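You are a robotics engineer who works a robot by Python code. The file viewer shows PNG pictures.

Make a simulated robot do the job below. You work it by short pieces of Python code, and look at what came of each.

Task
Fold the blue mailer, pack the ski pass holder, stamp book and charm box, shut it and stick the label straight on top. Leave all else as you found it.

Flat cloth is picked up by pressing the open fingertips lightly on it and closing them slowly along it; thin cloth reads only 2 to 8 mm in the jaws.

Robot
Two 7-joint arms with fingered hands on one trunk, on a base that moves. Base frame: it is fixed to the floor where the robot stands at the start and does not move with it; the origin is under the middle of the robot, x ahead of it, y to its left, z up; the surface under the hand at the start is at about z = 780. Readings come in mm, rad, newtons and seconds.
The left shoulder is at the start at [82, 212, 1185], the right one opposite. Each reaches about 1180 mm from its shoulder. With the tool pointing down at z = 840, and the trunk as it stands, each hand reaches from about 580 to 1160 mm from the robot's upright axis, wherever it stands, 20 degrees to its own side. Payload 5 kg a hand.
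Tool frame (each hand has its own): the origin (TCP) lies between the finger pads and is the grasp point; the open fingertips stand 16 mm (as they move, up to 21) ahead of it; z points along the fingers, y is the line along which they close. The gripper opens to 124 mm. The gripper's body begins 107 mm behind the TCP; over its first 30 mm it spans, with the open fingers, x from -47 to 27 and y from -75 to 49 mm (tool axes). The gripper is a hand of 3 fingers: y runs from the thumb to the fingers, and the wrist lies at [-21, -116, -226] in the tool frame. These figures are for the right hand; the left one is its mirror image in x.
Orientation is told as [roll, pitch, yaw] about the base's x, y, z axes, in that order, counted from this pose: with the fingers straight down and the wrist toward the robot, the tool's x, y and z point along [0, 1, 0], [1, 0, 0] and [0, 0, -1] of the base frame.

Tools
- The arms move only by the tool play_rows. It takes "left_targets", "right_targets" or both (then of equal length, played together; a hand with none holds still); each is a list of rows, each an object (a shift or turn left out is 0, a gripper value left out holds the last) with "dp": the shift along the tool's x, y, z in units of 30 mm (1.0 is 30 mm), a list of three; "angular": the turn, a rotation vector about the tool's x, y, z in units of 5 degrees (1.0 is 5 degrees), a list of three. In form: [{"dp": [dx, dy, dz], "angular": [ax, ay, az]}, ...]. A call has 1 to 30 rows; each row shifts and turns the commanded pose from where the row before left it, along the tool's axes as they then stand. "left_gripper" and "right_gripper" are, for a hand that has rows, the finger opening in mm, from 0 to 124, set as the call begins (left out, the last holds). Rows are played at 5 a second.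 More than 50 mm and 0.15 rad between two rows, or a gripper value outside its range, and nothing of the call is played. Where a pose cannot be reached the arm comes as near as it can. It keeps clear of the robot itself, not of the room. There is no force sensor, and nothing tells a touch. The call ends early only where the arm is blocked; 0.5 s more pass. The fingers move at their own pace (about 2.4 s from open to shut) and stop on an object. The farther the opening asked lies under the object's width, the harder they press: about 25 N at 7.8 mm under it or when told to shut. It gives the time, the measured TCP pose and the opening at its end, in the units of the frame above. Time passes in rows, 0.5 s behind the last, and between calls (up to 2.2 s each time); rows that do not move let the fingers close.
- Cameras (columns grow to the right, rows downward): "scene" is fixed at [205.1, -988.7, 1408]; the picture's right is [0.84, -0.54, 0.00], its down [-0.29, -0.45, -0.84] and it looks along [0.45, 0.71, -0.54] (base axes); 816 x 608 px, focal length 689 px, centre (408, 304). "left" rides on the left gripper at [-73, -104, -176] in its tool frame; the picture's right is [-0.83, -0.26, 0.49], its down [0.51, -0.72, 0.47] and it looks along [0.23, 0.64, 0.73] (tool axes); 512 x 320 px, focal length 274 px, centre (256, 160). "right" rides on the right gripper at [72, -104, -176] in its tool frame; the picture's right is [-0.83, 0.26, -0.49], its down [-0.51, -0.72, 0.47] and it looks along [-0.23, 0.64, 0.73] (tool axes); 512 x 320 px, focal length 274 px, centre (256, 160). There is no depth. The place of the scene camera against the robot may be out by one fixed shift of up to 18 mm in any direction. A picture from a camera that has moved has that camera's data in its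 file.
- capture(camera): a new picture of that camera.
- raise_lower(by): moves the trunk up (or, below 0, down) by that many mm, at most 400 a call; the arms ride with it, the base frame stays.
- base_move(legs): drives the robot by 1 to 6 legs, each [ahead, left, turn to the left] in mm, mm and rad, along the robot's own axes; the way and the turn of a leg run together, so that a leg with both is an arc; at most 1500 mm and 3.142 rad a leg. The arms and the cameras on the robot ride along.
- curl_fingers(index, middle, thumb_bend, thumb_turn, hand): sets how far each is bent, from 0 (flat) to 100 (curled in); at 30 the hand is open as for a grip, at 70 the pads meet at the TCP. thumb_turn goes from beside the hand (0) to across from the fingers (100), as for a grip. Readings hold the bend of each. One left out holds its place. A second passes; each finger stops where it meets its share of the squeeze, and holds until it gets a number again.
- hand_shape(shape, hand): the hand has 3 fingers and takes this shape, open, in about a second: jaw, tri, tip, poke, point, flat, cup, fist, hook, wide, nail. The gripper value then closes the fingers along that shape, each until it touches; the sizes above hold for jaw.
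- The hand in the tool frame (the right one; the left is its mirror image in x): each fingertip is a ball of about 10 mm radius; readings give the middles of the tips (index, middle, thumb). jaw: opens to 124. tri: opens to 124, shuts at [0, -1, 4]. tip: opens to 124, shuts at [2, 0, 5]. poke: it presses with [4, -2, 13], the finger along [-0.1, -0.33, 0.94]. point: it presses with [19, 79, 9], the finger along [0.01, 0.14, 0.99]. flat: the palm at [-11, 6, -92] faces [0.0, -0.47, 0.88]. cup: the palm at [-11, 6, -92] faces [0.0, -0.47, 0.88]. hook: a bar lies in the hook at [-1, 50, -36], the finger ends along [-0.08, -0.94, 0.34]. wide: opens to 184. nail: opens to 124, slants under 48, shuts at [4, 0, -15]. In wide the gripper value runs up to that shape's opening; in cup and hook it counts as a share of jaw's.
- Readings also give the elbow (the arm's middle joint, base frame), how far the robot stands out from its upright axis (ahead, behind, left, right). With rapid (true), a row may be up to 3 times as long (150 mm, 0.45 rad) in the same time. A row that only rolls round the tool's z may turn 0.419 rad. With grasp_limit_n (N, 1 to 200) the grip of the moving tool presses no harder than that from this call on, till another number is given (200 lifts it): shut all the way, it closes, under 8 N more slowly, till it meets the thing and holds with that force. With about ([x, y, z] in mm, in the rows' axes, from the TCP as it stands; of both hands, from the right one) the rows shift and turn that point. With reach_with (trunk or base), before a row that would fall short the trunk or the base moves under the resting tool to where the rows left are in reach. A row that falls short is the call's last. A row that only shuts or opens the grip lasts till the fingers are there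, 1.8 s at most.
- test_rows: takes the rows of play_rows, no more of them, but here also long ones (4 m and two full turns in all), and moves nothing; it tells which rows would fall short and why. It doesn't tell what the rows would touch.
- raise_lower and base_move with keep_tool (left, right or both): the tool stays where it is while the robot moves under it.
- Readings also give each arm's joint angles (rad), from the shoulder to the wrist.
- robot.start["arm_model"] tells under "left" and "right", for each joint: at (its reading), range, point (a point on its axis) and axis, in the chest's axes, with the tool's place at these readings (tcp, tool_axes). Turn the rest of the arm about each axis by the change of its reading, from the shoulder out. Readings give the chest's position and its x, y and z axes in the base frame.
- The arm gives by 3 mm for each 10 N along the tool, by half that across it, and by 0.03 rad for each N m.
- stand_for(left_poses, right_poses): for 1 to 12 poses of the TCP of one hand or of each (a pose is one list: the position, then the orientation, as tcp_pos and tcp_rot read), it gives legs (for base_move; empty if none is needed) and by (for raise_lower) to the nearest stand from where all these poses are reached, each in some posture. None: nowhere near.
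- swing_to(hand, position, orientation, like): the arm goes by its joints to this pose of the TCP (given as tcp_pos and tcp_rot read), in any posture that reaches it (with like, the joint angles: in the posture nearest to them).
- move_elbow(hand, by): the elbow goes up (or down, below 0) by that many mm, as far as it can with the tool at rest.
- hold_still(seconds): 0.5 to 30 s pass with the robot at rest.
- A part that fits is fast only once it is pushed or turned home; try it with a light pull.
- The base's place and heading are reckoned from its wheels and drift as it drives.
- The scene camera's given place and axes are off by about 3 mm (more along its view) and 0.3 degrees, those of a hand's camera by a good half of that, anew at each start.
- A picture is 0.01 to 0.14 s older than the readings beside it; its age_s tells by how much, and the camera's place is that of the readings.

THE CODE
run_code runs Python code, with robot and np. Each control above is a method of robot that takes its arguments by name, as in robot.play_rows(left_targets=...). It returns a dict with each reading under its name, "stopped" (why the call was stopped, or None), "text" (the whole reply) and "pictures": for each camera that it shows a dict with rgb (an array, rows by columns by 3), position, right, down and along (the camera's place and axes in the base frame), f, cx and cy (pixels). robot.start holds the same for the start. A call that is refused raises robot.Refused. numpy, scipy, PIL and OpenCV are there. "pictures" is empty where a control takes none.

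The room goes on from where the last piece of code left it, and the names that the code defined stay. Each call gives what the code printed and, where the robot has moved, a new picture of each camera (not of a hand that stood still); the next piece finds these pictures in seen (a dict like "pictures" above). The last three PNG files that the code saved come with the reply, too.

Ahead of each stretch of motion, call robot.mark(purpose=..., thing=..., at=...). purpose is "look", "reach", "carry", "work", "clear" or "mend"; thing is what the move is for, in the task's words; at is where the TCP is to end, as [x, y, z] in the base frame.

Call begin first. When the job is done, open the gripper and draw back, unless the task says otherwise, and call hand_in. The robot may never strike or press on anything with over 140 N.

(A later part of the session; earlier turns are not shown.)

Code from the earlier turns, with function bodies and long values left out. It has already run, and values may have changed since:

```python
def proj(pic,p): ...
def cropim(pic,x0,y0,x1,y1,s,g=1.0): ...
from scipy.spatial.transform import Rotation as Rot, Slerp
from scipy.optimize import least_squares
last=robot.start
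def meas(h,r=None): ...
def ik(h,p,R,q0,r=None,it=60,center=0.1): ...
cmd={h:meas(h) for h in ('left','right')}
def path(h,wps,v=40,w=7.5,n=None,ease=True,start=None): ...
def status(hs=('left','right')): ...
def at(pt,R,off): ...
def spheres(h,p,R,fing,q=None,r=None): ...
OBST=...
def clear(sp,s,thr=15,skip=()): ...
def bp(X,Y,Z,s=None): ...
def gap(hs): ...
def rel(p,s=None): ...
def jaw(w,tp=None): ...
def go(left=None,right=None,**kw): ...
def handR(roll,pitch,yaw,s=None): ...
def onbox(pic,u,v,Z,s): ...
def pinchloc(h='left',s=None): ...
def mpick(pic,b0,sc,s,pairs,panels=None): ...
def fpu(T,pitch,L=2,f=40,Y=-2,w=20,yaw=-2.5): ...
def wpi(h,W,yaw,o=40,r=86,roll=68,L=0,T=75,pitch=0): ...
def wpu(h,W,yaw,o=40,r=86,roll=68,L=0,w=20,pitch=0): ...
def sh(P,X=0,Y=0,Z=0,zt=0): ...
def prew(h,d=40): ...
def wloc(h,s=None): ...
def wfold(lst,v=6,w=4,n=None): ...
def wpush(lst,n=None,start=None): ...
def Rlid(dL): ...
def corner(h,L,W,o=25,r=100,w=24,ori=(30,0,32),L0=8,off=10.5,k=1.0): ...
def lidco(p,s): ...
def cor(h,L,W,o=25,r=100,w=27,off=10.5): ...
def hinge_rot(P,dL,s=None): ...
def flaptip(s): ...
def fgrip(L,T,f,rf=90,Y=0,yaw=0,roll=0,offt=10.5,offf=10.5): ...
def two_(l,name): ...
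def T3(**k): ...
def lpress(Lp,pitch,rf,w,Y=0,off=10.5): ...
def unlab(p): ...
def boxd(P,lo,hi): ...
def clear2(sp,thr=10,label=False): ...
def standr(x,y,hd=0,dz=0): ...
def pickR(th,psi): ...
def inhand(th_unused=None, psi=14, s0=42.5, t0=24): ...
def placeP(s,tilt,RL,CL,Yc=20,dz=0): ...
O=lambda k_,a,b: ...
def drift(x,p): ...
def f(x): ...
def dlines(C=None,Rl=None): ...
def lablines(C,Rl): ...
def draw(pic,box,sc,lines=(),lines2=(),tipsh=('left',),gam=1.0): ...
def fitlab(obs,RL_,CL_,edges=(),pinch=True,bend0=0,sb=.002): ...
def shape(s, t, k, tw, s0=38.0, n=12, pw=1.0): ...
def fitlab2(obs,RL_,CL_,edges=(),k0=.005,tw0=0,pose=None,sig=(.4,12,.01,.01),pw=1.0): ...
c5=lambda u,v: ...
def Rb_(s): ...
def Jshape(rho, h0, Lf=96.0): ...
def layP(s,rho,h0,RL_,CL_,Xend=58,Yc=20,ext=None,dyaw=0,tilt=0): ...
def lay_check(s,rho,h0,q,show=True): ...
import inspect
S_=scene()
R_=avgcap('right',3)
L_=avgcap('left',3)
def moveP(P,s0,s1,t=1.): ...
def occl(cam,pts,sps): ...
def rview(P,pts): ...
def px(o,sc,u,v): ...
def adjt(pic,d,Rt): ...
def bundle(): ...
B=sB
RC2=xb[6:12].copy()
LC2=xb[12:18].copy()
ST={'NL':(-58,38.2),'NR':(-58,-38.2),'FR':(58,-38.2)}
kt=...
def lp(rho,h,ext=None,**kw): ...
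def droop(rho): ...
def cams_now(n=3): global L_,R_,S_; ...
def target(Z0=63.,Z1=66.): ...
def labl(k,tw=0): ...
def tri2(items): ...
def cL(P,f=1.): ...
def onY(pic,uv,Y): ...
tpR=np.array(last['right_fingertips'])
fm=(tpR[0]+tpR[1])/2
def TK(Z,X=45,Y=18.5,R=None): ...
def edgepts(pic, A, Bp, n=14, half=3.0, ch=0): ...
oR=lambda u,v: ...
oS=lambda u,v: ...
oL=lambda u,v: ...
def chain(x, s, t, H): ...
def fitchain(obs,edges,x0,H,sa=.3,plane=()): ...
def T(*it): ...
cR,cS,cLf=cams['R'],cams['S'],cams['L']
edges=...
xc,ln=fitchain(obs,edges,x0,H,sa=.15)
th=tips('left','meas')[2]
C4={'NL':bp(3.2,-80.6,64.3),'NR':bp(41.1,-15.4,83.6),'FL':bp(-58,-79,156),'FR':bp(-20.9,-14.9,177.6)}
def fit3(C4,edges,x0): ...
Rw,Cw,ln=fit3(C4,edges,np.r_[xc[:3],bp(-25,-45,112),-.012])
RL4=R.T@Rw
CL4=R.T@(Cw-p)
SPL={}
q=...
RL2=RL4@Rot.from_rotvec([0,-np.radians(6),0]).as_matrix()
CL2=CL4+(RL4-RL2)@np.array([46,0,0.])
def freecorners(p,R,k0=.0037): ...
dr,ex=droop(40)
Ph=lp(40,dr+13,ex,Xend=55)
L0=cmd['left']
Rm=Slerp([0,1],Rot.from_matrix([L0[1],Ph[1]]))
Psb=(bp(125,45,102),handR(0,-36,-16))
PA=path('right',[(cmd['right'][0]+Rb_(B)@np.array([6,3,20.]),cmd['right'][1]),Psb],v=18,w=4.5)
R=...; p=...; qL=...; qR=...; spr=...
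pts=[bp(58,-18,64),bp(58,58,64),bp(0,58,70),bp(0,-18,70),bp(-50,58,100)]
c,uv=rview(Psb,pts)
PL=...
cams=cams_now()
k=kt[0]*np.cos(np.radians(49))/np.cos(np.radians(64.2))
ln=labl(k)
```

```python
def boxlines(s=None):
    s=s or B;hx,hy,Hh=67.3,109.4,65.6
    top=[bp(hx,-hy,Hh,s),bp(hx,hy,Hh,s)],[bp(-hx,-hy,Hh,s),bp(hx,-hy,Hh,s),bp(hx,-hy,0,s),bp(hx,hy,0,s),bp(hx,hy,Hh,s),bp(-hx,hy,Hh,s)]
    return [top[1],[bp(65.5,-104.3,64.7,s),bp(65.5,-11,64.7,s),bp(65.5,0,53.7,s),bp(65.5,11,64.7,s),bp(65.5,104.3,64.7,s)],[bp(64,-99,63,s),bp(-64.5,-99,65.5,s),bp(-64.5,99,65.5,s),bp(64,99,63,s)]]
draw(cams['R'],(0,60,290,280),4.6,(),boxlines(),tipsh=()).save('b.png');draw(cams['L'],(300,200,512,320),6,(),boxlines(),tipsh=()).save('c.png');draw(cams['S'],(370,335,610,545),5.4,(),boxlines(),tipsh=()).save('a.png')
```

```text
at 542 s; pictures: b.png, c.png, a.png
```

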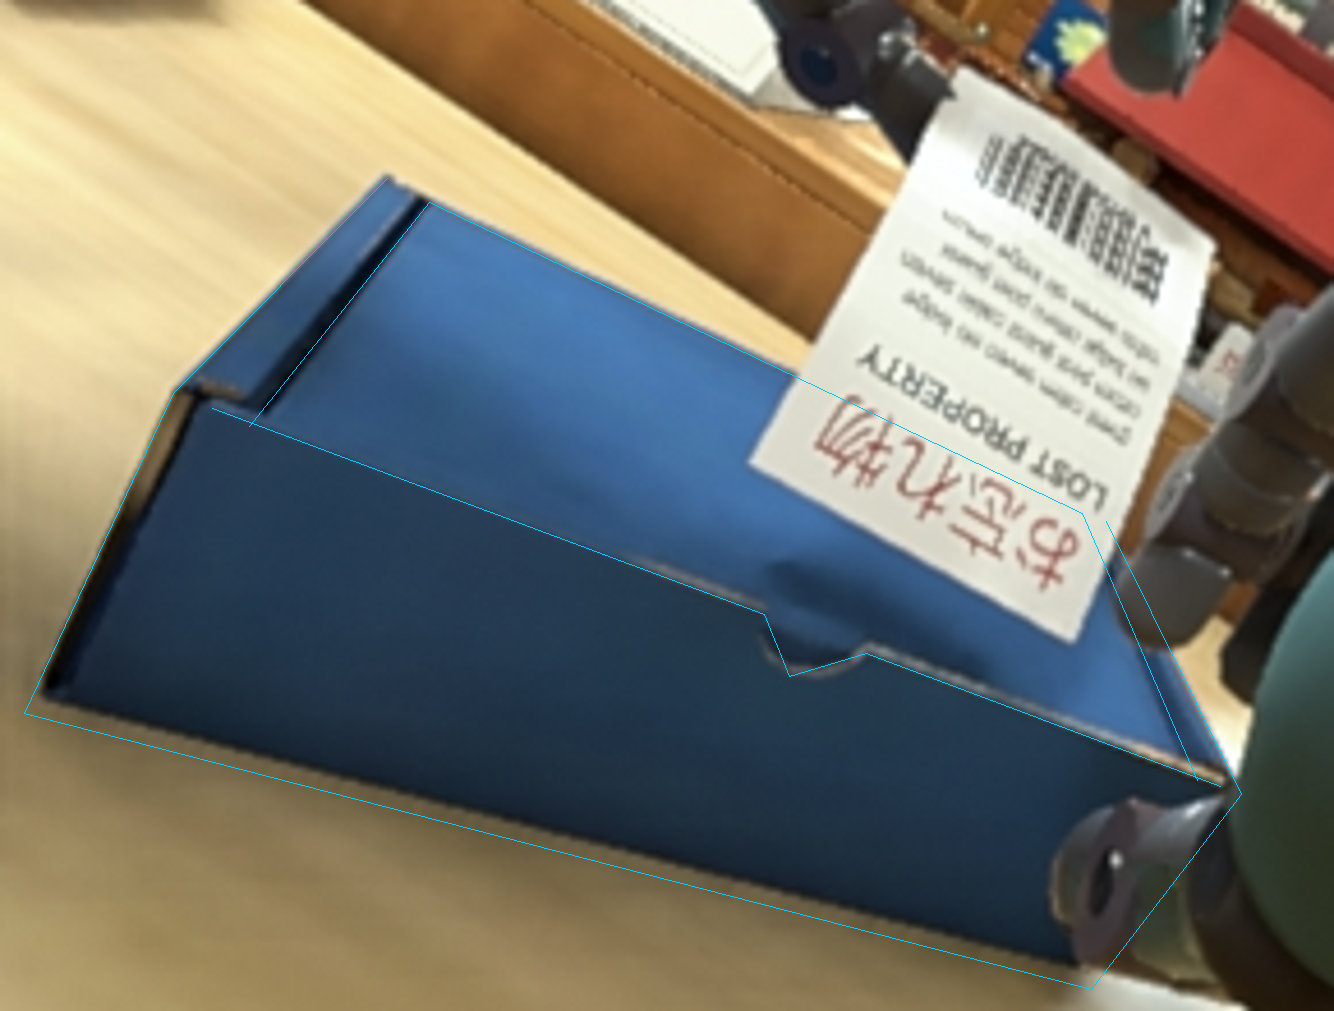

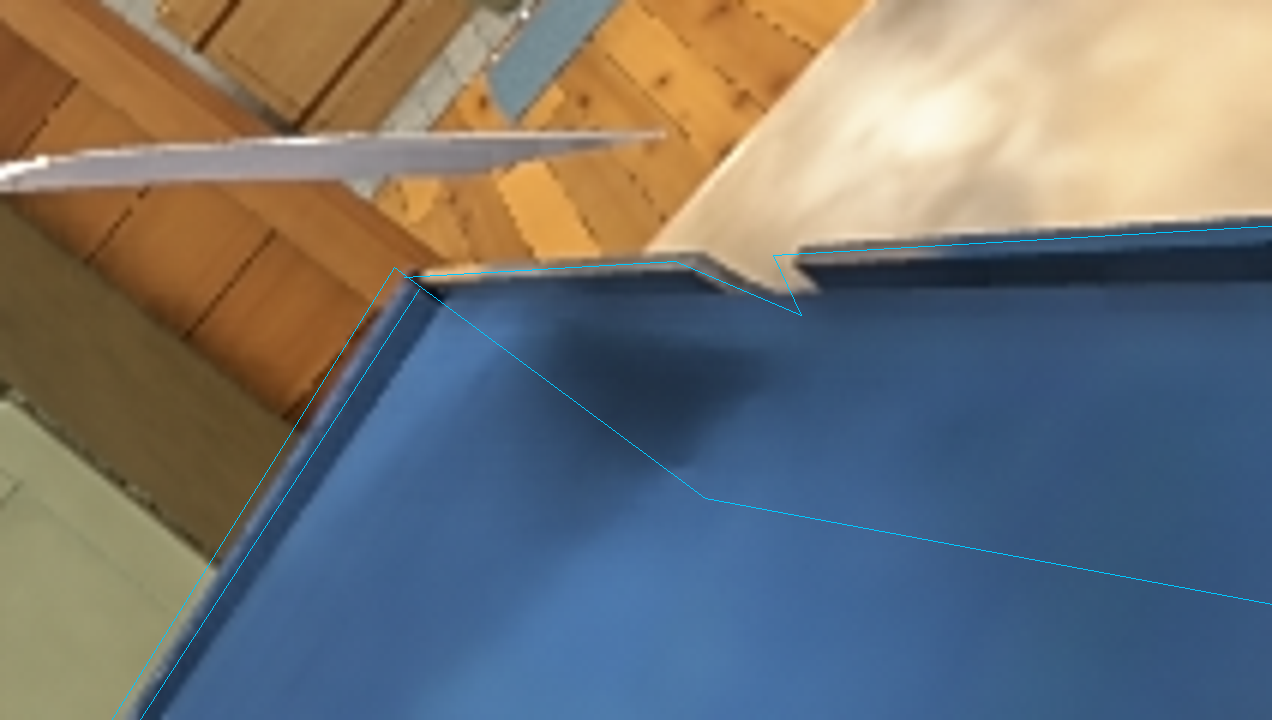

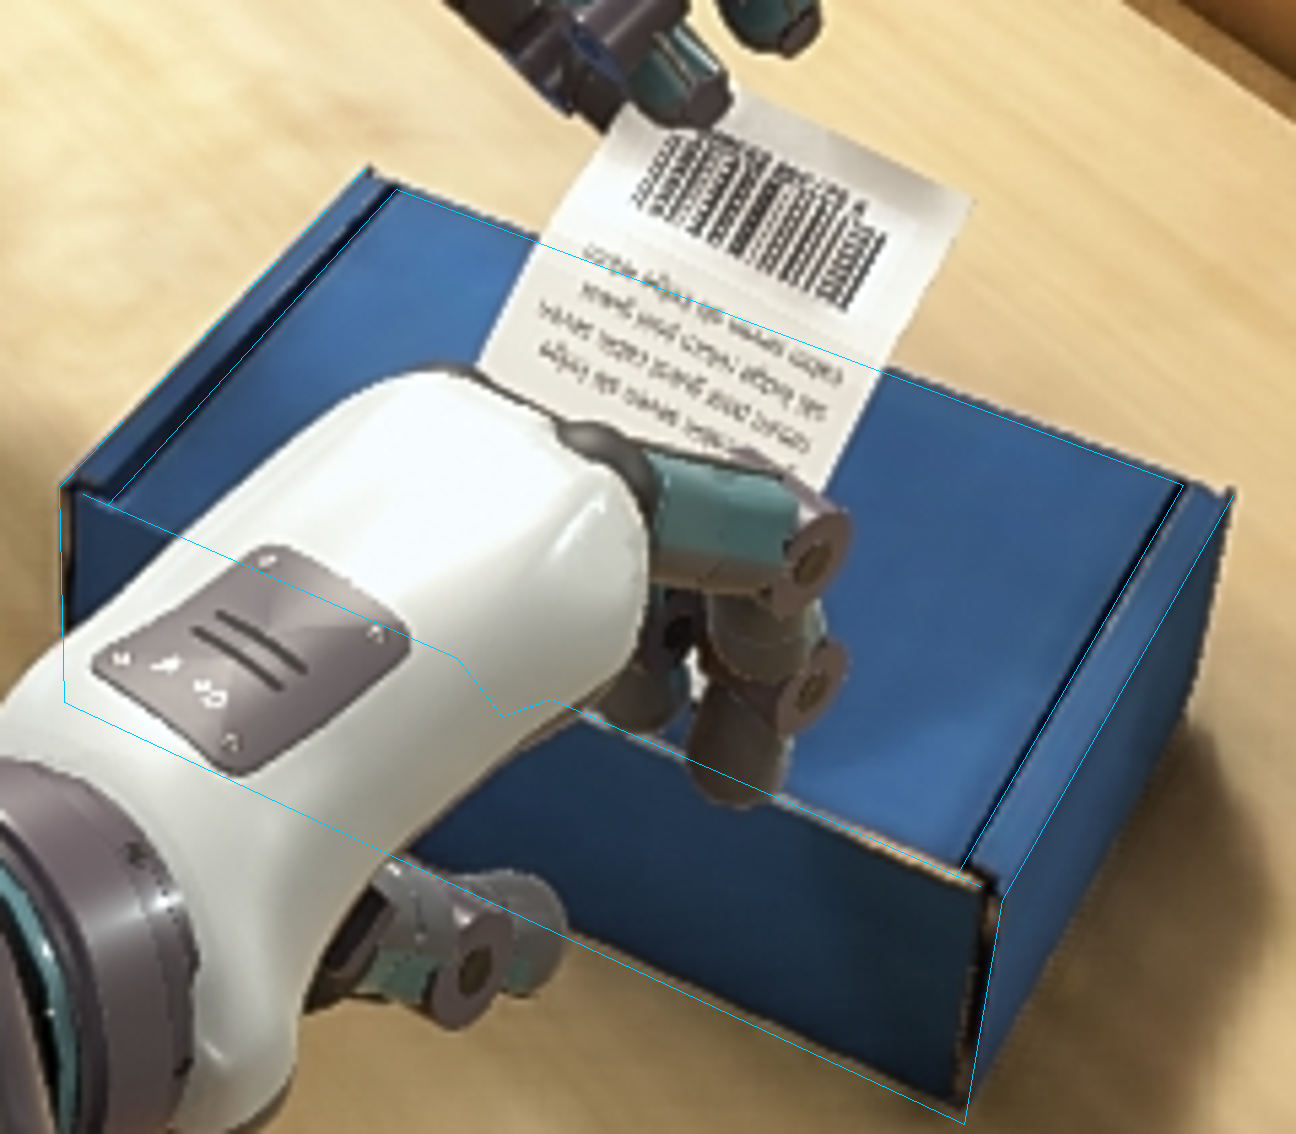

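```python
def trim(pic,pts,d0,Rt):
    def f(d):
        c=adjt(pic,d,Rt);return np.r_[np.concatenate([(proj(c,bp(*P))-uv)/.7 for P,uv in pts]),(d[:3]-d0[:3])/2,(d[3:]-d0[3:])/.4]
    so=least_squares(f,d0,loss='soft_l1');print('trim',so.x.round(1),so.fun[:-6].round(1));return adjt(pic,so.x,Rt),so.x
a=lambda u,v:px((0,60),4.6,u,v);b=lambda u,v:px((300,200),6,u,v)
cR,RC3=trim(R_,[((-67.3,-109.4,65.6),a(388,175)),((67.3,-109.4,65.6),a(176,389)),((-64.5,-99,65.5),a(432,201)),((65.5,-11,64.7),a(765,612)),((65.5,11,64.7),a(868,652)),((65.5,104.3,64.7),a(1224,783))],RC2,meas('right')[1])
cLf,LC3=trim(L_,[((67.3,109.4,65.6),b(409,273)),((65.5,11,64.7),b(704,253)),((65.5,-11,64.7),b(800,246))],LC2,meas('left')[1]);cS=S_
oR=lambda u,v:px((120,60),7,u,v);oS=lambda u,v:px((370,335),5.4,u,v);oL=lambda u,v:px((230,110),6,u,v)
print('NL',T((cR,oR(297,706)),(cLf,oL(1087,675))));print('FR',T((cR,oR(1018,375)),(cS,oS(974,201))))
for u in(800,830,860,890):print('NR',u,T((cR,oR(793,982)),(cLf,oL(u,718))))
print('FL',T((cR,oR(622,98)),(cLf,oL(125,795))))
obs=[(cR,(-58,38.2),oR(297,706)),(cR,(-58,-38.2),oR(793,982)),(cR,(58,-38.2),oR(1018,375)),(cR,(58,38.2),oR(622,98)),(cS,(58,-38.2),oS(974,201)),(cLf,(-58,38.2),oL(1087,675))]
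edges=[(cLf,38.2,oL(*uv)) for uv in[(900,673),(700,679),(550,691)]]+[(cLf,-38.2,oL(*uv)) for uv in[(760,719),(600,724),(480,730)]]+[(cR,38.2,oR(*uv)) for uv in[(400,523),(505,325)]]+[(cR,-38.2,oR(*uv)) for uv in[(900,710),(970,520)]]
edges+=[(cS,38.2,oS(476,367)),(cS,38.2,oS(540,235)),(cS,-38.2,oS(828,480)),(cS,-38.2,oS(885,365))]
RL5,CL5,kt5,W5,ln=fitlab2(obs,RL2,CL2,edges,pw=2,sig=(.4,20,.01,.002))
p,R=meas('left');print({n:rel(W5[n]).round(1).tolist() for n in W5});print((Rb_(B).T@R@RL5).T.round(3).tolist(),'thumb',(RL5.T@(np.array(last['left_fingertips'][2])-CL5)).round(1))
draw(cR,(120,60,300,230),6,ln,target()).save('b.png');draw(cLf,(230,190,430,280),6,ln,target()).save('c.png')
```

```text
trim [ 1.   3.6 -2.9  0.4  0.4 -0.5] [ 0.4  0.2 -0.3  0.3 -0.2 -0.2  0.4 -0.   0.1 -0.5 -0.4  0.2]
trim [ 4.8 -2.1  0.2  0.2 -0.3  0.7] [ 0.7 -2.  -1.1  0.4  0.2  0.4]
NL (array([ 60.7, -27.4,  89.5]), [np.float64(0.2), np.float64(0.3)])
FR (array([ -9.1,  60.8, 164.8]), [np.float64(0.2), np.float64(0.3)])
NR 800 (array([62.3, 52.1, 87.3]), [np.float64(5.8), np.float64(6.5)])
NR 830 (array([64.1, 50.8, 86. ]), [np.float64(3.7), np.float64(4.1)])
NR 860 (array([65.8, 49.4, 84.7]), [np.float64(1.6), np.float64(1.7)])
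NR 890 (array([67.5, 48. , 83.4]), [np.float64(0.6), np.float64(0.7)])
FL (array([-16.2, -15.6, 167.4]), [np.float64(0.3), np.float64(0.5)])
res [-0.8  0.3 -0.9  0.7 -1.1 -1.3  2.1 -3.4  2.4 -1.9  2.1 -0.5  0.2 -0.3 -0.9  0.1 -0.7 -0.6  0.3 -0.8 -0.9 -1.2 -0.  -0.3 -0.2 -0.3 10.4] pinch at [44.2 20.1 15.6] bend/twist deg [19.7  1.2]
{'NL': [61.2, -27.9, 89.2], 'NR': [67.3, 48.0, 83.1], 'FR': [-12.8, 61.2, 164.7], 'FL': [-20.0, -14.7, 169.7]}
[[-0.834, 0.114, 0.539], [-0.094, -0.993, 0.065], [0.543, 0.004, 0.84]] thumb [ 42.7  32.5 -11.8]
at 542 s; pictures: b.png, c.png
```

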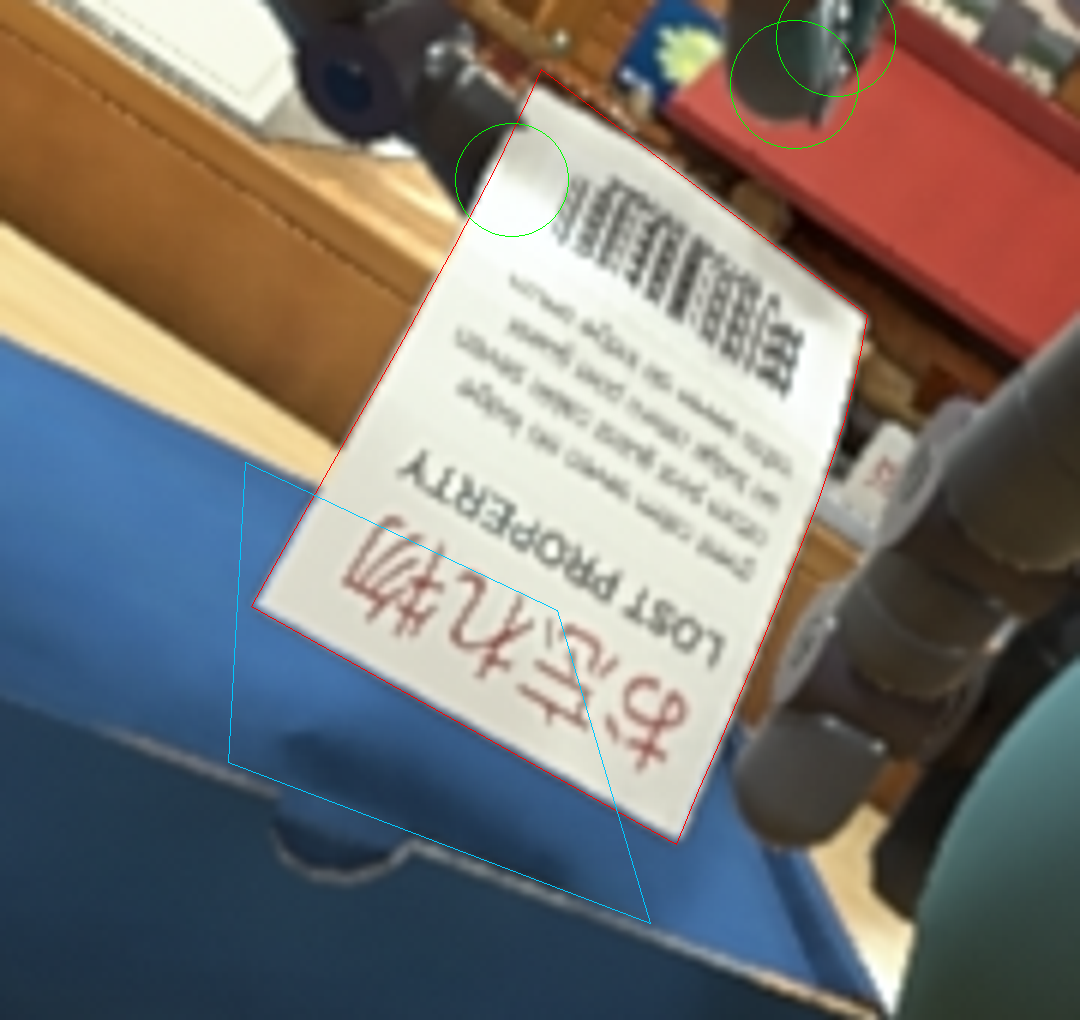

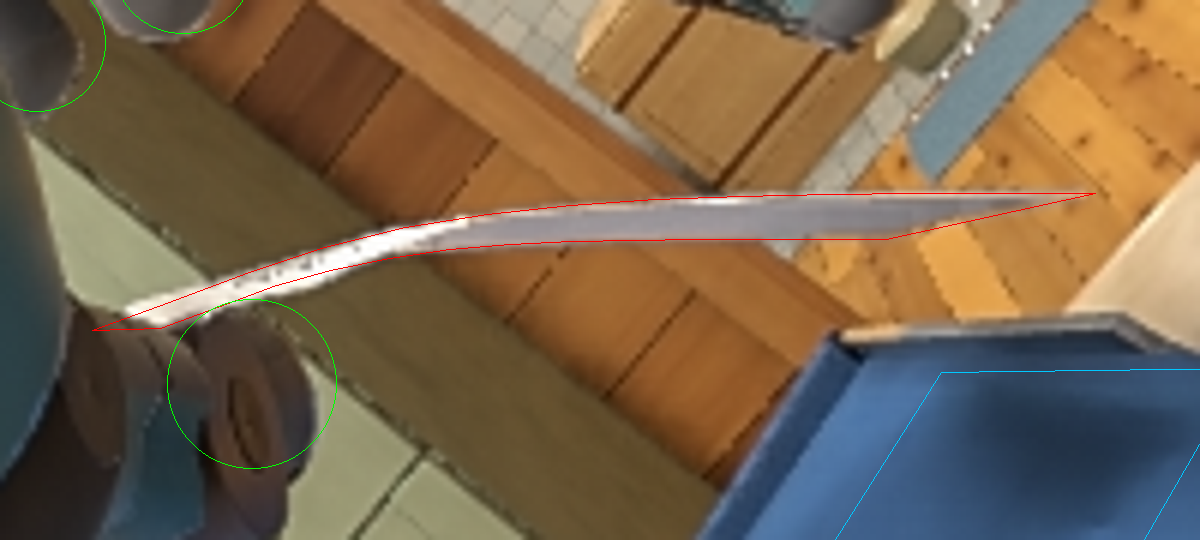

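```python
src=inspect.getsource(fitlab2).replace('def fitlab2','def fitlab3').replace('r.append((pc-C)@Rl[:,2]/1.5)','r.append(0.)');exec(src)
RL5,CL5,kt5,W5,ln=fitlab3(obs,RL5,CL5,edges,pw=2,sig=(.4,20,.01,.002))
p,R=meas('left');print({n:rel(W5[n]).round(1).tolist() for n in W5});print((Rb_(B).T@R@RL5).T.round(3).tolist(),'thumb',(RL5.T@(np.array(last['left_fingertips'][2])-CL5)).round(1))
RL2,CL2=RL5,CL5;rho5=np.degrees(np.arcsin((R@RL5)[2,0]));print(rho5)
def droop(rho):
    k=kt5[0]*np.cos(np.radians(rho+13))/np.cos(np.radians(rho5+13));t=shape(-58,0,k,0,pw=2)-[38,0,0];a=np.radians(rho)
    return -(t[0]*np.sin(a)+t[2]*np.cos(a)),-(t[0]*np.cos(a)-t[2]*np.sin(a))
print(droop(rho5),droop(30))
q=np.array(last['left_joint angles']);SPL={}
for rho,h in [(30,70),(30,55),(33,40),(38,26),(42,24),(35,22)]:
    P=lp(rho,h,None if h<60 else droop(rho)[1]);q,er=ik('left',*P,q,it=120,center=.03);sp=spheres('left',*P,jaw(40),q);SPL[rho,h]=sp
    print(rho,h,np.round(Jshape(rho,h),1),rel(P[0]).round(0),round(er,1),q.round(2),clear2(sp,35),clear(sp,B,16,skip=tuple(OBST)),[rel(P[0]+P[1]@t).round(0).tolist() for t in np.array(last['left_fingertips'])])
qR=np.array(last['right_joint angles'])
for pit,yw in[(-36,-5),(-45,-5)]:
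  for X,Y in[(48,20),(30,22),(15,24),(5,26),(5,36)]:
    P=at(bp(X,Y,73),handR(0,pit,yw),fm);qR,e=ik('right',*P,qR,it=60,center=.02);spr=spheres('right',*P,jaw(30),qR)
    print(pit,X,Y,round(e,1),clear2(spr,25),{k:v for k,v in clear(spr,B,12,skip=tuple(OBST)).items() if k[0] not in('index','middle')},gap([spr,SPL[38,26]]),rel(P[0]+P[1]@tpR[2]).round(0))
```

```text
res [-0.6 -0.2 -0.9  0.3 -1.7 -0.9 -0.  -0.6  2.8 -1.7  1.5 -0.8  0.1  0.   0.3  0.3 -0.5 -0.6  0.4 -0.6 -0.8 -1.2  0.  -0.6 -0.1 -0.2  0. ] pinch at [42.8 19.5 17.8] bend/twist deg [22.4  3.4]
{'NL': [61.1, -27.9, 89.5], 'NR': [67.0, 48.0, 83.3], 'FR': [-13.5, 61.3, 164.1], 'FL': [-22.4, -14.5, 166.9]}
[[-0.86, 0.12, 0.496], [-0.117, -0.992, 0.037], [0.497, -0.026, 0.867]] thumb [42.6 32.9 -9.1]
29.766203175567757
(np.float64(69.22871420470989), np.float64(65.66623385747077)) (np.float64(69.42683582813066), np.float64(65.46311430879284))
30 70 [64.4  0.  56.1] [ -1.  -3. 153.] 0.0 [ 1.5  0.5 -1.3  1.8 -0.1 -0.1  0.7] {} {} [[21.0, 11.0, 169.0], [-0.0, 17.0, 180.0], [-16.0, -13.0, 127.0]]
30 55 [78.6  0.  37.5] [-14.  -3. 138.] 0.0 [ 1.5  0.5 -1.3  1.8 -0.1 -0.   0.7] {} {} [[8.0, 11.0, 154.0], [-13.0, 17.0, 165.0], [-29.0, -13.0, 112.0]]
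33 40 [87.   0.  20.5] [-21.  -3. 122.] 0.0 [ 1.5  0.5 -1.3  1.8 -0.1  0.   0.7] {} {} [[2.0, 11.0, 137.0], [-19.0, 17.0, 149.0], [-38.0, -13.0, 98.0]]
38 26 [90.9  0.   4.9] [-23.  -3. 108.] 0.0 [ 1.5  0.5 -1.3  1.8 -0.2  0.   0.6] {} {('thumb', 'L'): 9.3} [[1.0, 11.0, 120.0], [-19.0, 17.0, 134.0], [-42.0, -13.0, 85.0]]
42 24 [90.7  0.   1.3] [-22.  -3. 105.] 0.0 [ 1.5  0.5 -1.3  1.8 -0.2 -0.   0.6] {} {('thumb', 'L'): 7.9} [[3.0, 11.0, 116.0], [-16.0, 17.0, 131.0], [-42.0, -13.0, 83.0]]
35 22 [92.   0.   2.6] [-25.  -3. 104.] 0.0 [ 1.4  0.5 -1.3  1.7 -0.1  0.   0.6] {} {('thumb', 'L'): 4.9} [[-2.0, 11.0, 118.0], [-23.0, 17.0, 131.0], [-43.0, -13.0, 80.0]]
-36 48 20 0.0 {} {} (28.5, 'index', 'index') [90. 13. 44.]
-36 30 22 0.0 {} {('thumb', 'F'): -4.6, ('thumb', 'L'): 3.7, ('thumb', 'T'): -4.7} (11.5, 'index', 'index') [72. 15. 44.]
-36 15 24 0.0 {} {('thumb', 'F'): -11.2, ('thumb', 'L'): -9.6, ('thumb', 'T'): -11.3} (-2.7, 'index', 'index') [57. 17. 44.]
-36 5 26 0.0 {} {('thumb', 'F'): -9.1, ('thumb', 'L'): -10.7, ('thumb', 'T'): -5.9} (-10.8, 'index', 'index') [47. 19. 44.]
-36 5 36 0.0 {} {('thumb', 'F'): -9.1, ('thumb', 'L'): -10.7, ('thumb', 'T'): -5.9} (-6.7, 'index', 'index') [47. 29. 44.]
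-45 48 20 0.0 {} {('thumb', 'F'): 8.3, ('thumb', 'T'): 8.6} (34.1, 'index', 'index') [85. 13. 38.]
-45 30 22 0.0 {} {('thumb', 'F'): -9.7, ('thumb', 'L'): 5.2, ('thumb', 'T'): -9.4} (17.8, 'index', 'index') [67. 15. 38.]
-45 15 24 0.0 {} {('thumb', 'F'): -11.6, ('thumb', 'L'): -6.1, ('thumb', 'T'): -11.2} (3.6, 'index', 'index') [52. 17. 38.]
-45 5 26 0.0 {} {('thumb', 'F'): -11.2, ('thumb', 'L'): -9.3, ('thumb', 'T'): -10.8} (-5.4, 'index', 'index') [42. 19. 38.]
-45 5 36 0.0 {} {('thumb', 'F'): -11.2, ('thumb', 'L'): -9.3, ('thumb', 'T'): -10.8} (-2.5, 'index', 'index') [42. 29. 38.]
at 542 s; pictures: none, as the robot has not moved
```

```python
offL=np.array([-1.8,-1.6,-1.])
wp=[cL(lp(30,74,65.5,Xend=56.5)),cL(lp(30,69,65.8,Xend=56.5)),cL(lp(30,62,None,Xend=57)),cL(lp(31,51,None,Xend=57.5)),cL(lp(35,39,None,Xend=58.5)),cL(lp(40,29,None,Xend=59))]
PP=path('left',wp,v=8,w=2.5);print(len(PP))
q=np.array(last['left_joint angles'])
for p,R in PP:
    q,e=ik('left',p,R,q,center=.02,it=25);sp=spheres('left',p+offL,R,jaw(40),q);print(rel(p).round(0),round(e,1),clear2(sp,22),clear(sp,B,15,skip=tuple(OBST)))
robot.mark(purpose="mend",thing="label",at=[float(x) for x in PP[-1][0]])
r=go(left=PP,quiet=True);status(['left'])
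RC2,LC2=RC3,LC3;cams=cams_now()
draw(cams['R'],(130,90,290,230),8,(),target(),tipsh=()).save('b.png');draw(cams['L'],(230,110,450,310),5,(),target()+boxlines()).save('c.png');draw(cams['S'],(420,330,610,520),6,(),target(),tipsh=()).save('a.png')
```

```text
12
[ -1.  -3. 176.] 0.0 {} {}
[ -3.  -4. 169.] 0.0 {} {}
[ -4.  -4. 162.] 0.0 {} {}
[ -5.  -4. 155.] 0.0 {} {}
[ -8.  -4. 149.] 0.0 {} {}
[-13.  -4. 144.] 0.0 {} {}
[-17.  -4. 138.] 0.0 {} {}
[-20.  -4. 131.] 0.0 {} {}
[-22.  -4. 124.] 0.0 {} {}
[-23.  -4. 118.] 0.0 {} {}
[-23.  -4. 113.] 0.0 {} {('thumb', 'L'): 14.2}
[-23.  -4. 111.] 0.0 {} {('thumb', 'L'): 12.7}
left tcp [ 636.4 -497.6  897.5] rpy [  49.1  -42.6 -120.7] | off cmd [-1.8 -1.3 -1.5] [0.2 0.1 0. ] | open 38.6 wide [57.0, 57.0, 58.0, 100.0]
   tips [[-8.7, 28.9, 5.7], [16.0, 29.3, 4.8], [-0.4, -30.9, 3.4]] -> [[620.8, -521.2, 909.5], [640.6, -518.1, 923.9], [649.1, -480.7, 874.7]] q [1.504, 0.49, -1.333, 1.758, -0.201, -0.016, 0.653] elbow [527.1, 186.4, 946.4]
at 545 s; pictures: scene, left, b.png, c.png, a.png
```

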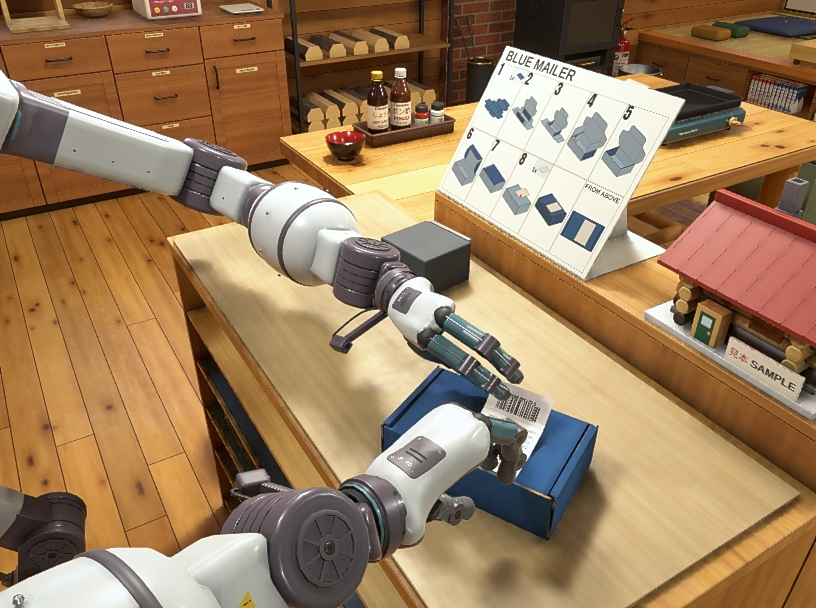

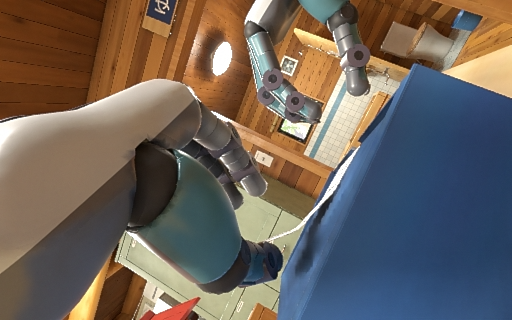

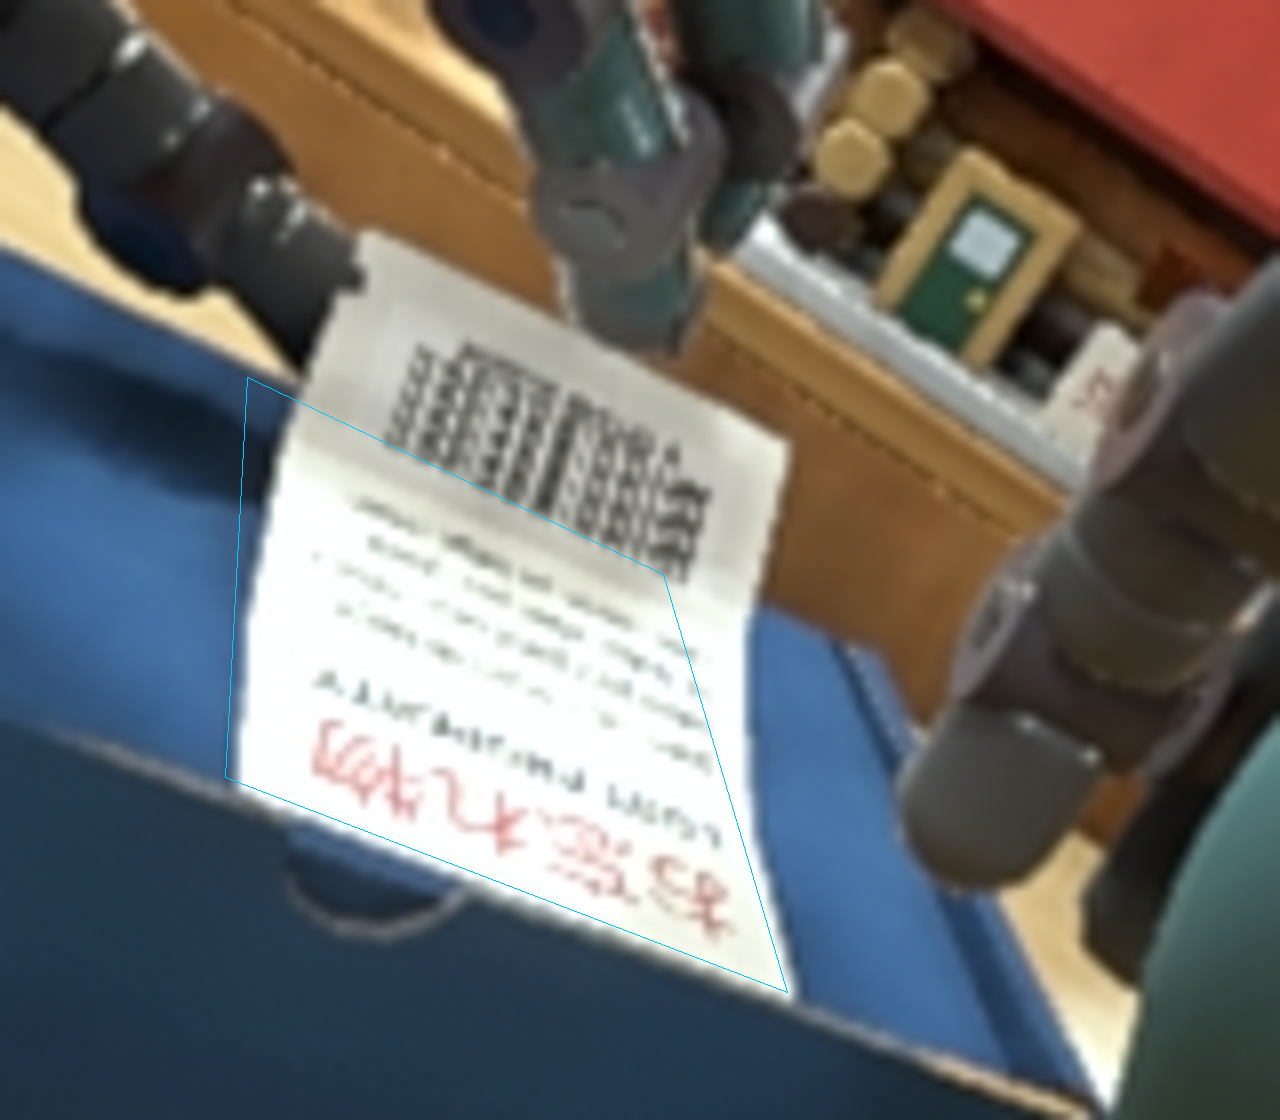

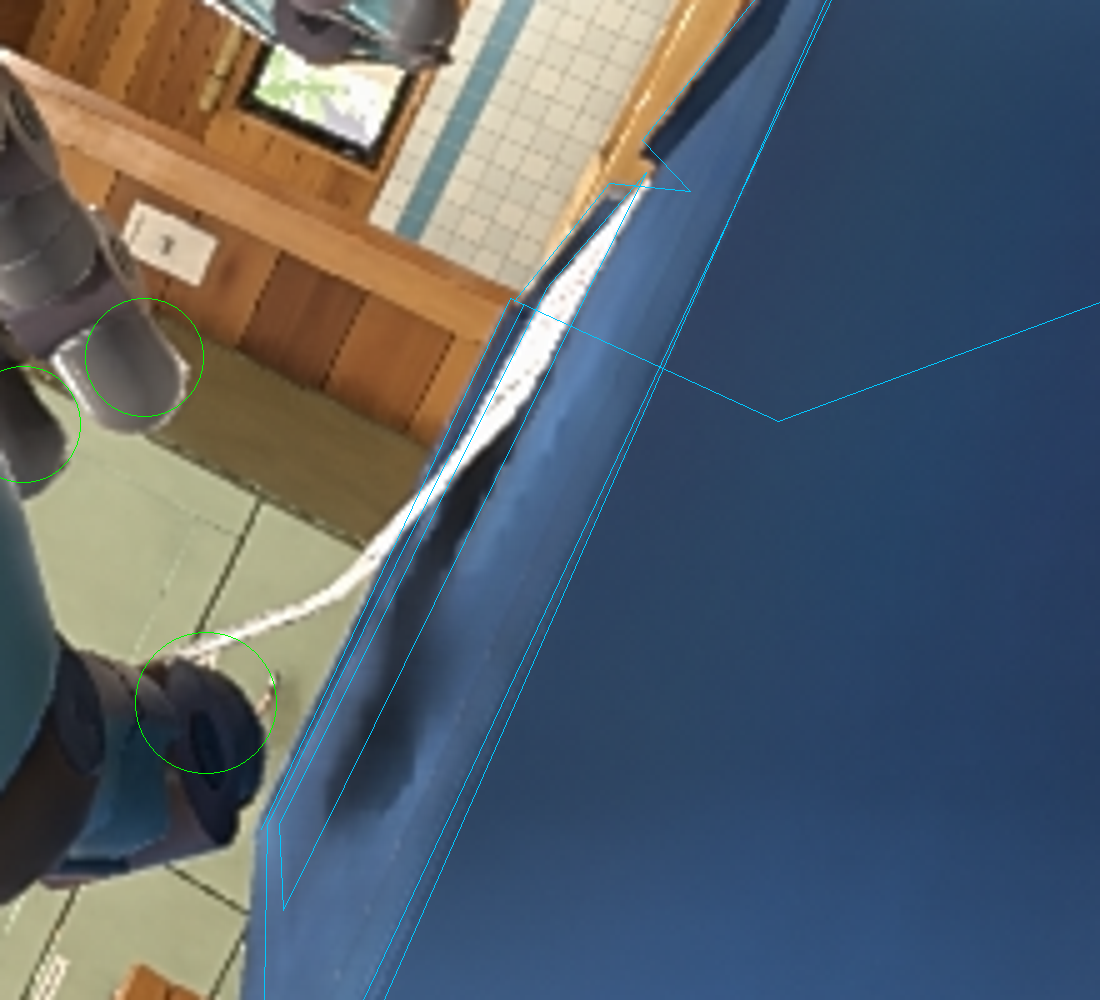

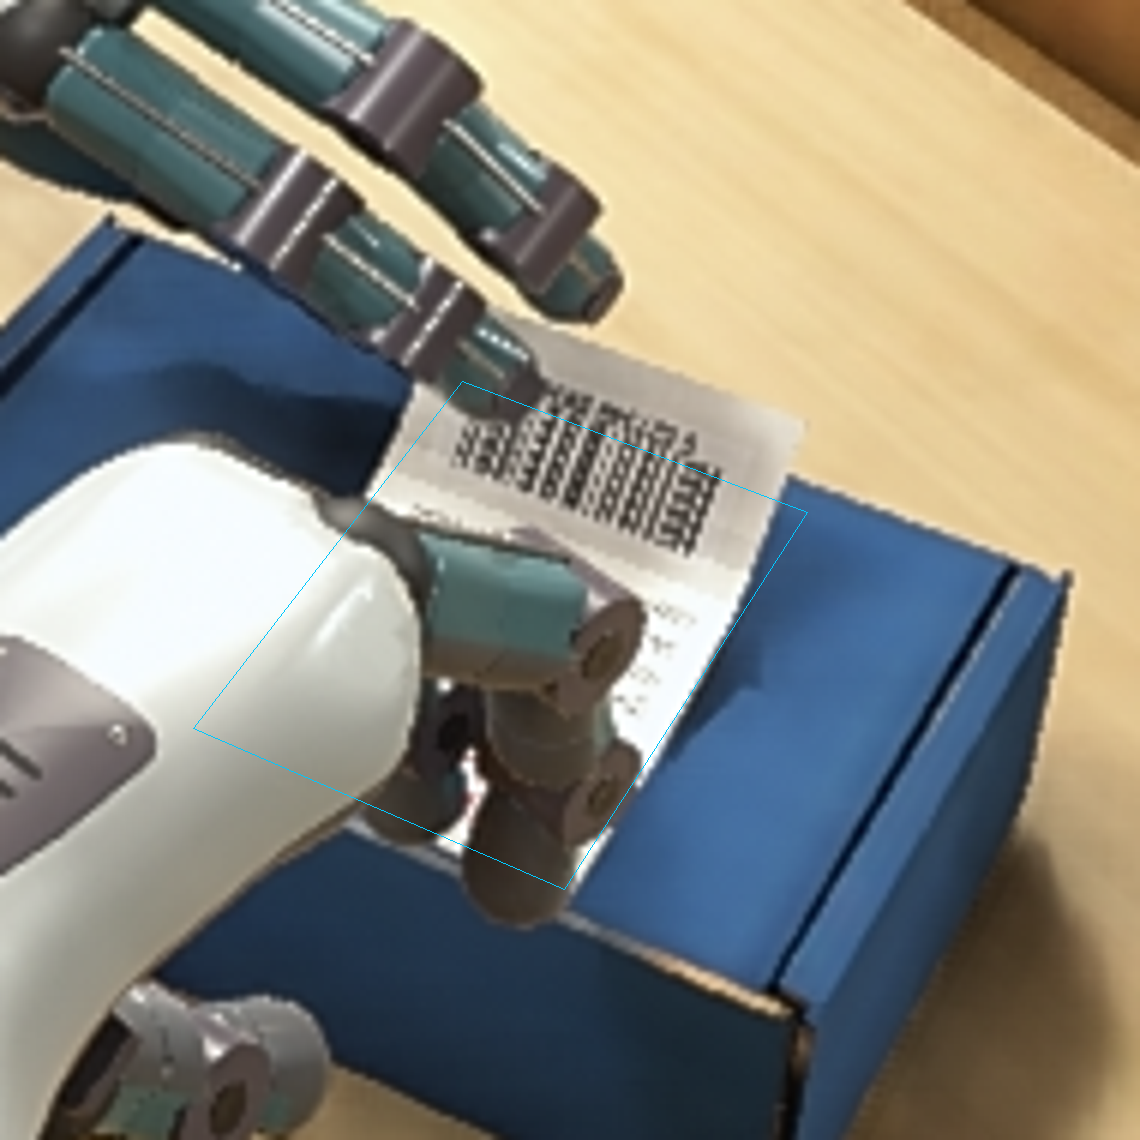

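```python
oR=lambda u,v:px((130,90),8,u,v);oS=lambda u,v:px((420,330),6,u,v);oL=lambda u,v:px((230,110),5,u,v);cR,cS,cLf=cams['R'],cams['S'],cams['L']
for Z in(61.5,63):
    print(Z,'end',[onbox(cR,*e,Z,B).round(1).tolist() for e in edgepts(cR,oR(320,830),oR(440,876),n=3,half=1.5)])
    print(' left',[onbox(cR,*e,Z,B).round(1).tolist() for e in edgepts(cR,oR(238,775),oR(243,690),n=3)])
    print(' right',[onbox(cR,*e,Z,B).round(1).tolist() for e in edgepts(cR,oR(790,975),oR(765,870),n=3)],[onbox(cS,*oS(*e),Z,B).round(1).tolist() for e in[(581,880),(615,826),(665,752)]])
print('FR',T((cR,oR(793,443)),(cS,oS(808,422))),'FL',T((cR,oR(365,228)),(cLf,oL(165,657))),'NL',T((cR,oR(238,797)),(cLf,oL(650,180))))
cropim(R_,150,160,245,225,13).save('b.png');cropim(L_,300,125,380,215,13).save('c.png')
```

```text
61.5 end [[57.9, -5.8, 61.5], [58.1, 1.7, 61.5], [58.1, 9.5, 61.5]]
 left [[53.6, -16.0, 61.5], [44.0, -16.1, 61.5], [33.3, -15.5, 61.5]]
 right [[50.5, 61.5, 61.5], [38.0, 62.4, 61.5], [24.7, 63.2, 61.5]] [[52.8, 59.3, 61.5], [37.2, 59.1, 61.5], [14.7, 59.3, 61.5]]
63 end [[60.6, -6.6, 63.0], [60.8, 0.8, 63.0], [60.8, 8.5, 63.0]]
 left [[56.3, -16.7, 63.0], [46.8, -16.8, 63.0], [36.2, -16.3, 63.0]]
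 right [[53.3, 59.9, 63.0], [41.0, 60.7, 63.0], [27.7, 61.5, 63.0]] [[54.2, 59.8, 63.0], [38.7, 59.6, 63.0], [16.2, 59.8, 63.0]]
FR (array([-43.7,  59.5, 101.1]), [np.float64(0.4), np.float64(0.4)]) FL (array([-37.6, -17.6,  98.2]), [np.float64(3.0), np.float64(5.0)]) NL (array([ 58.2, -15.9,  61.7]), [np.float64(0.3), np.float64(0.3)])
at 545 s; pictures: b.png, c.png
```

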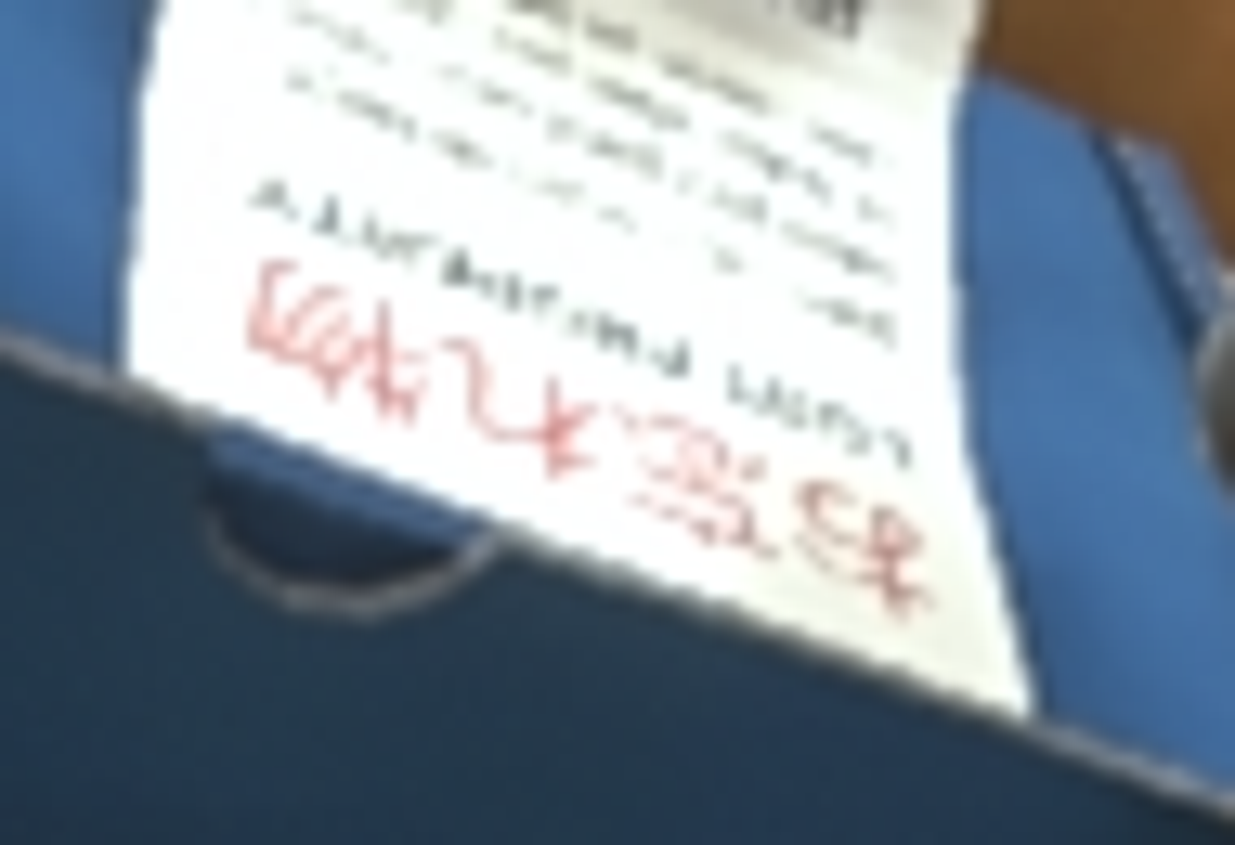

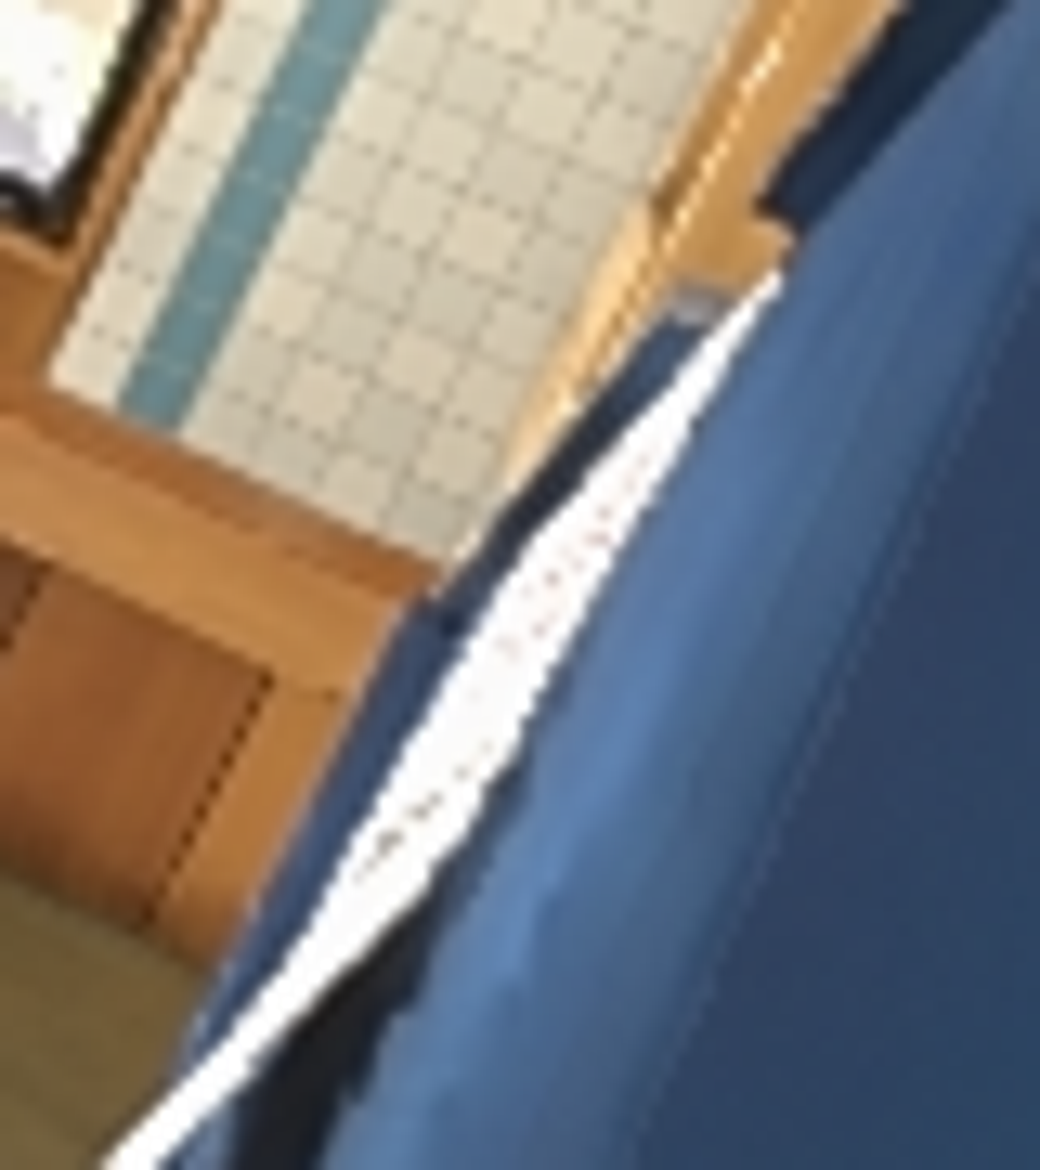

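```python
fm2=np.array([-3.5,65.,5.]);Rp=handR(0,-20,-4)
def PD(X,Z,Y=25,R=None): return at(bp(X,Y,Z),Rp if R is None else R,fm2)
spl=spheres('left',*meas('left'),jaw(40),np.array(last['left_joint angles']))
PA=path('right',[PD(80,104,33,handR(0,-28,-9)),PD(52,88),PD(50,80)],v=12,w=3)
qR=np.array(last['right_joint angles'])
for i,(p,R) in enumerate(PA+[PD(50,72),PD(36,72),PD(22,73),PD(12,73),PD(12,73,36)]):
    w=min(110,30+10.4*(i+1));qR,e=ik('right',p,R,qR,center=.02,it=40);spr=spheres('right',p,R,jaw(w),qR)
    print(i,round(w),round(e,1),qR.round(1),clear2(spr,25),clear(spr,B,10,skip=tuple(OBST)),gap([spr,spl]),rel(p+R@[-3.5,w/2+10,5]).round(0),rel(p+R@[0,-w/2-10,3]).round(0))
```

```text
0 40 0.0 [ 0.2  1.4  0.   2.2  0.6 -0.2  0.7] {} {} (72.9, 'index', 'index') [103.  52. 112.] [151.  35.  79.]
1 51 0.0 [ 0.1  1.4  0.1  2.2  0.6 -0.2  0.7] {} {} (70.8, 'index', 'index') [104.  45. 107.] [162.  27.  70.]
2 61 0.0 [ 0.1  1.5  0.   2.2  0.6 -0.1  0.7] {} {} (67.7, 'index', 'index') [102.  38. 101.] [171.  21.  61.]
3 72 0.0 [ 0.3  1.5 -0.1  2.2  0.7 -0.1  0.6] {} {} (63.1, 'index', 'index') [98. 33. 97.] [177.  15.  55.]
4 82 0.0 [ 0.6  1.5 -0.4  2.1  1.1 -0.2  0.2] {} {} (55.8, 'index', 'index') [89. 29. 95.] [180.  12.  51.]
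5 92 0.0 [ 0.7  1.5 -0.5  2.1  1.3 -0.3  0. ] {} {} (44.4, 'index', 'index') [76. 27. 93.] [178.  11.  49.]
6 103 0.0 [ 0.7  1.4 -0.5  2.1  1.3 -0.4 -0.1] {} {} (33.4, 'index', 'index') [61. 26. 91.] [175.  12.  47.]
7 110 0.0 [ 0.8  1.4 -0.5  2.1  1.4 -0.5 -0.1] {} {} (29.0, 'index', 'index') [51. 25. 85.] [173.  13.  42.]
8 110 0.0 [ 0.8  1.4 -0.5  2.1  1.4 -0.5 -0.1] {} {('index', 'L'): 7.5, ('middle', 'L'): 7.0} (30.6, 'index', 'index') [50. 25. 80.] [172.  13.  37.]
9 110 0.0 [ 0.8  1.4 -0.5  2.1  1.4 -0.5 -0.1] {('thumb', 'mat'): 19.2} {('index', 'F'): 7.6, ('middle', 'F'): 6.0, ('index', 'L'): -0.5, ('middle', 'L'): -1.0, ('middle', 'T'): 8.6} (34.5, 'index', 'index') [50. 25. 72.] [172.  13.  29.]
10 110 0.0 [ 0.8  1.3 -0.5  2.1  1.3 -0.5 -0.1] {('thumb', 'mat'): 19.2} {('index', 'L'): -0.9, ('middle', 'L'): -1.3} (21.8, 'index', 'index') [36. 25. 72.] [158.  13.  29.]
11 110 0.0 [ 0.8  1.3 -0.5  2.1  1.3 -0.5 -0.1] {('thumb', 'mat'): 20.2} {('index', 'L'): -0.2, ('middle', 'L'): -0.6} (7.9, 'index', 'index') [22. 25. 73.] [144.  13.  30.]
12 110 0.0 [ 0.9  1.2 -0.5  2.   1.3 -0.6 -0.1] {('thumb', 'mat'): 20.2} {('index', 'L'): -0.4, ('middle', 'L'): -0.8} (-1.7, 'index', 'index') [12. 25. 73.] [134.  13.  30.]
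13 110 0.0 [ 0.9  1.2 -0.5  2.   1.3 -0.6 -0.1] {('thumb', 'mat'): 20.2} {('index', 'L'): -0.4, ('middle', 'L'): -0.8} (0.8, 'index', 'index') [12. 36. 73.] [134.  24.  30.]
at 545 s; pictures: none, as the robot has not moved
```

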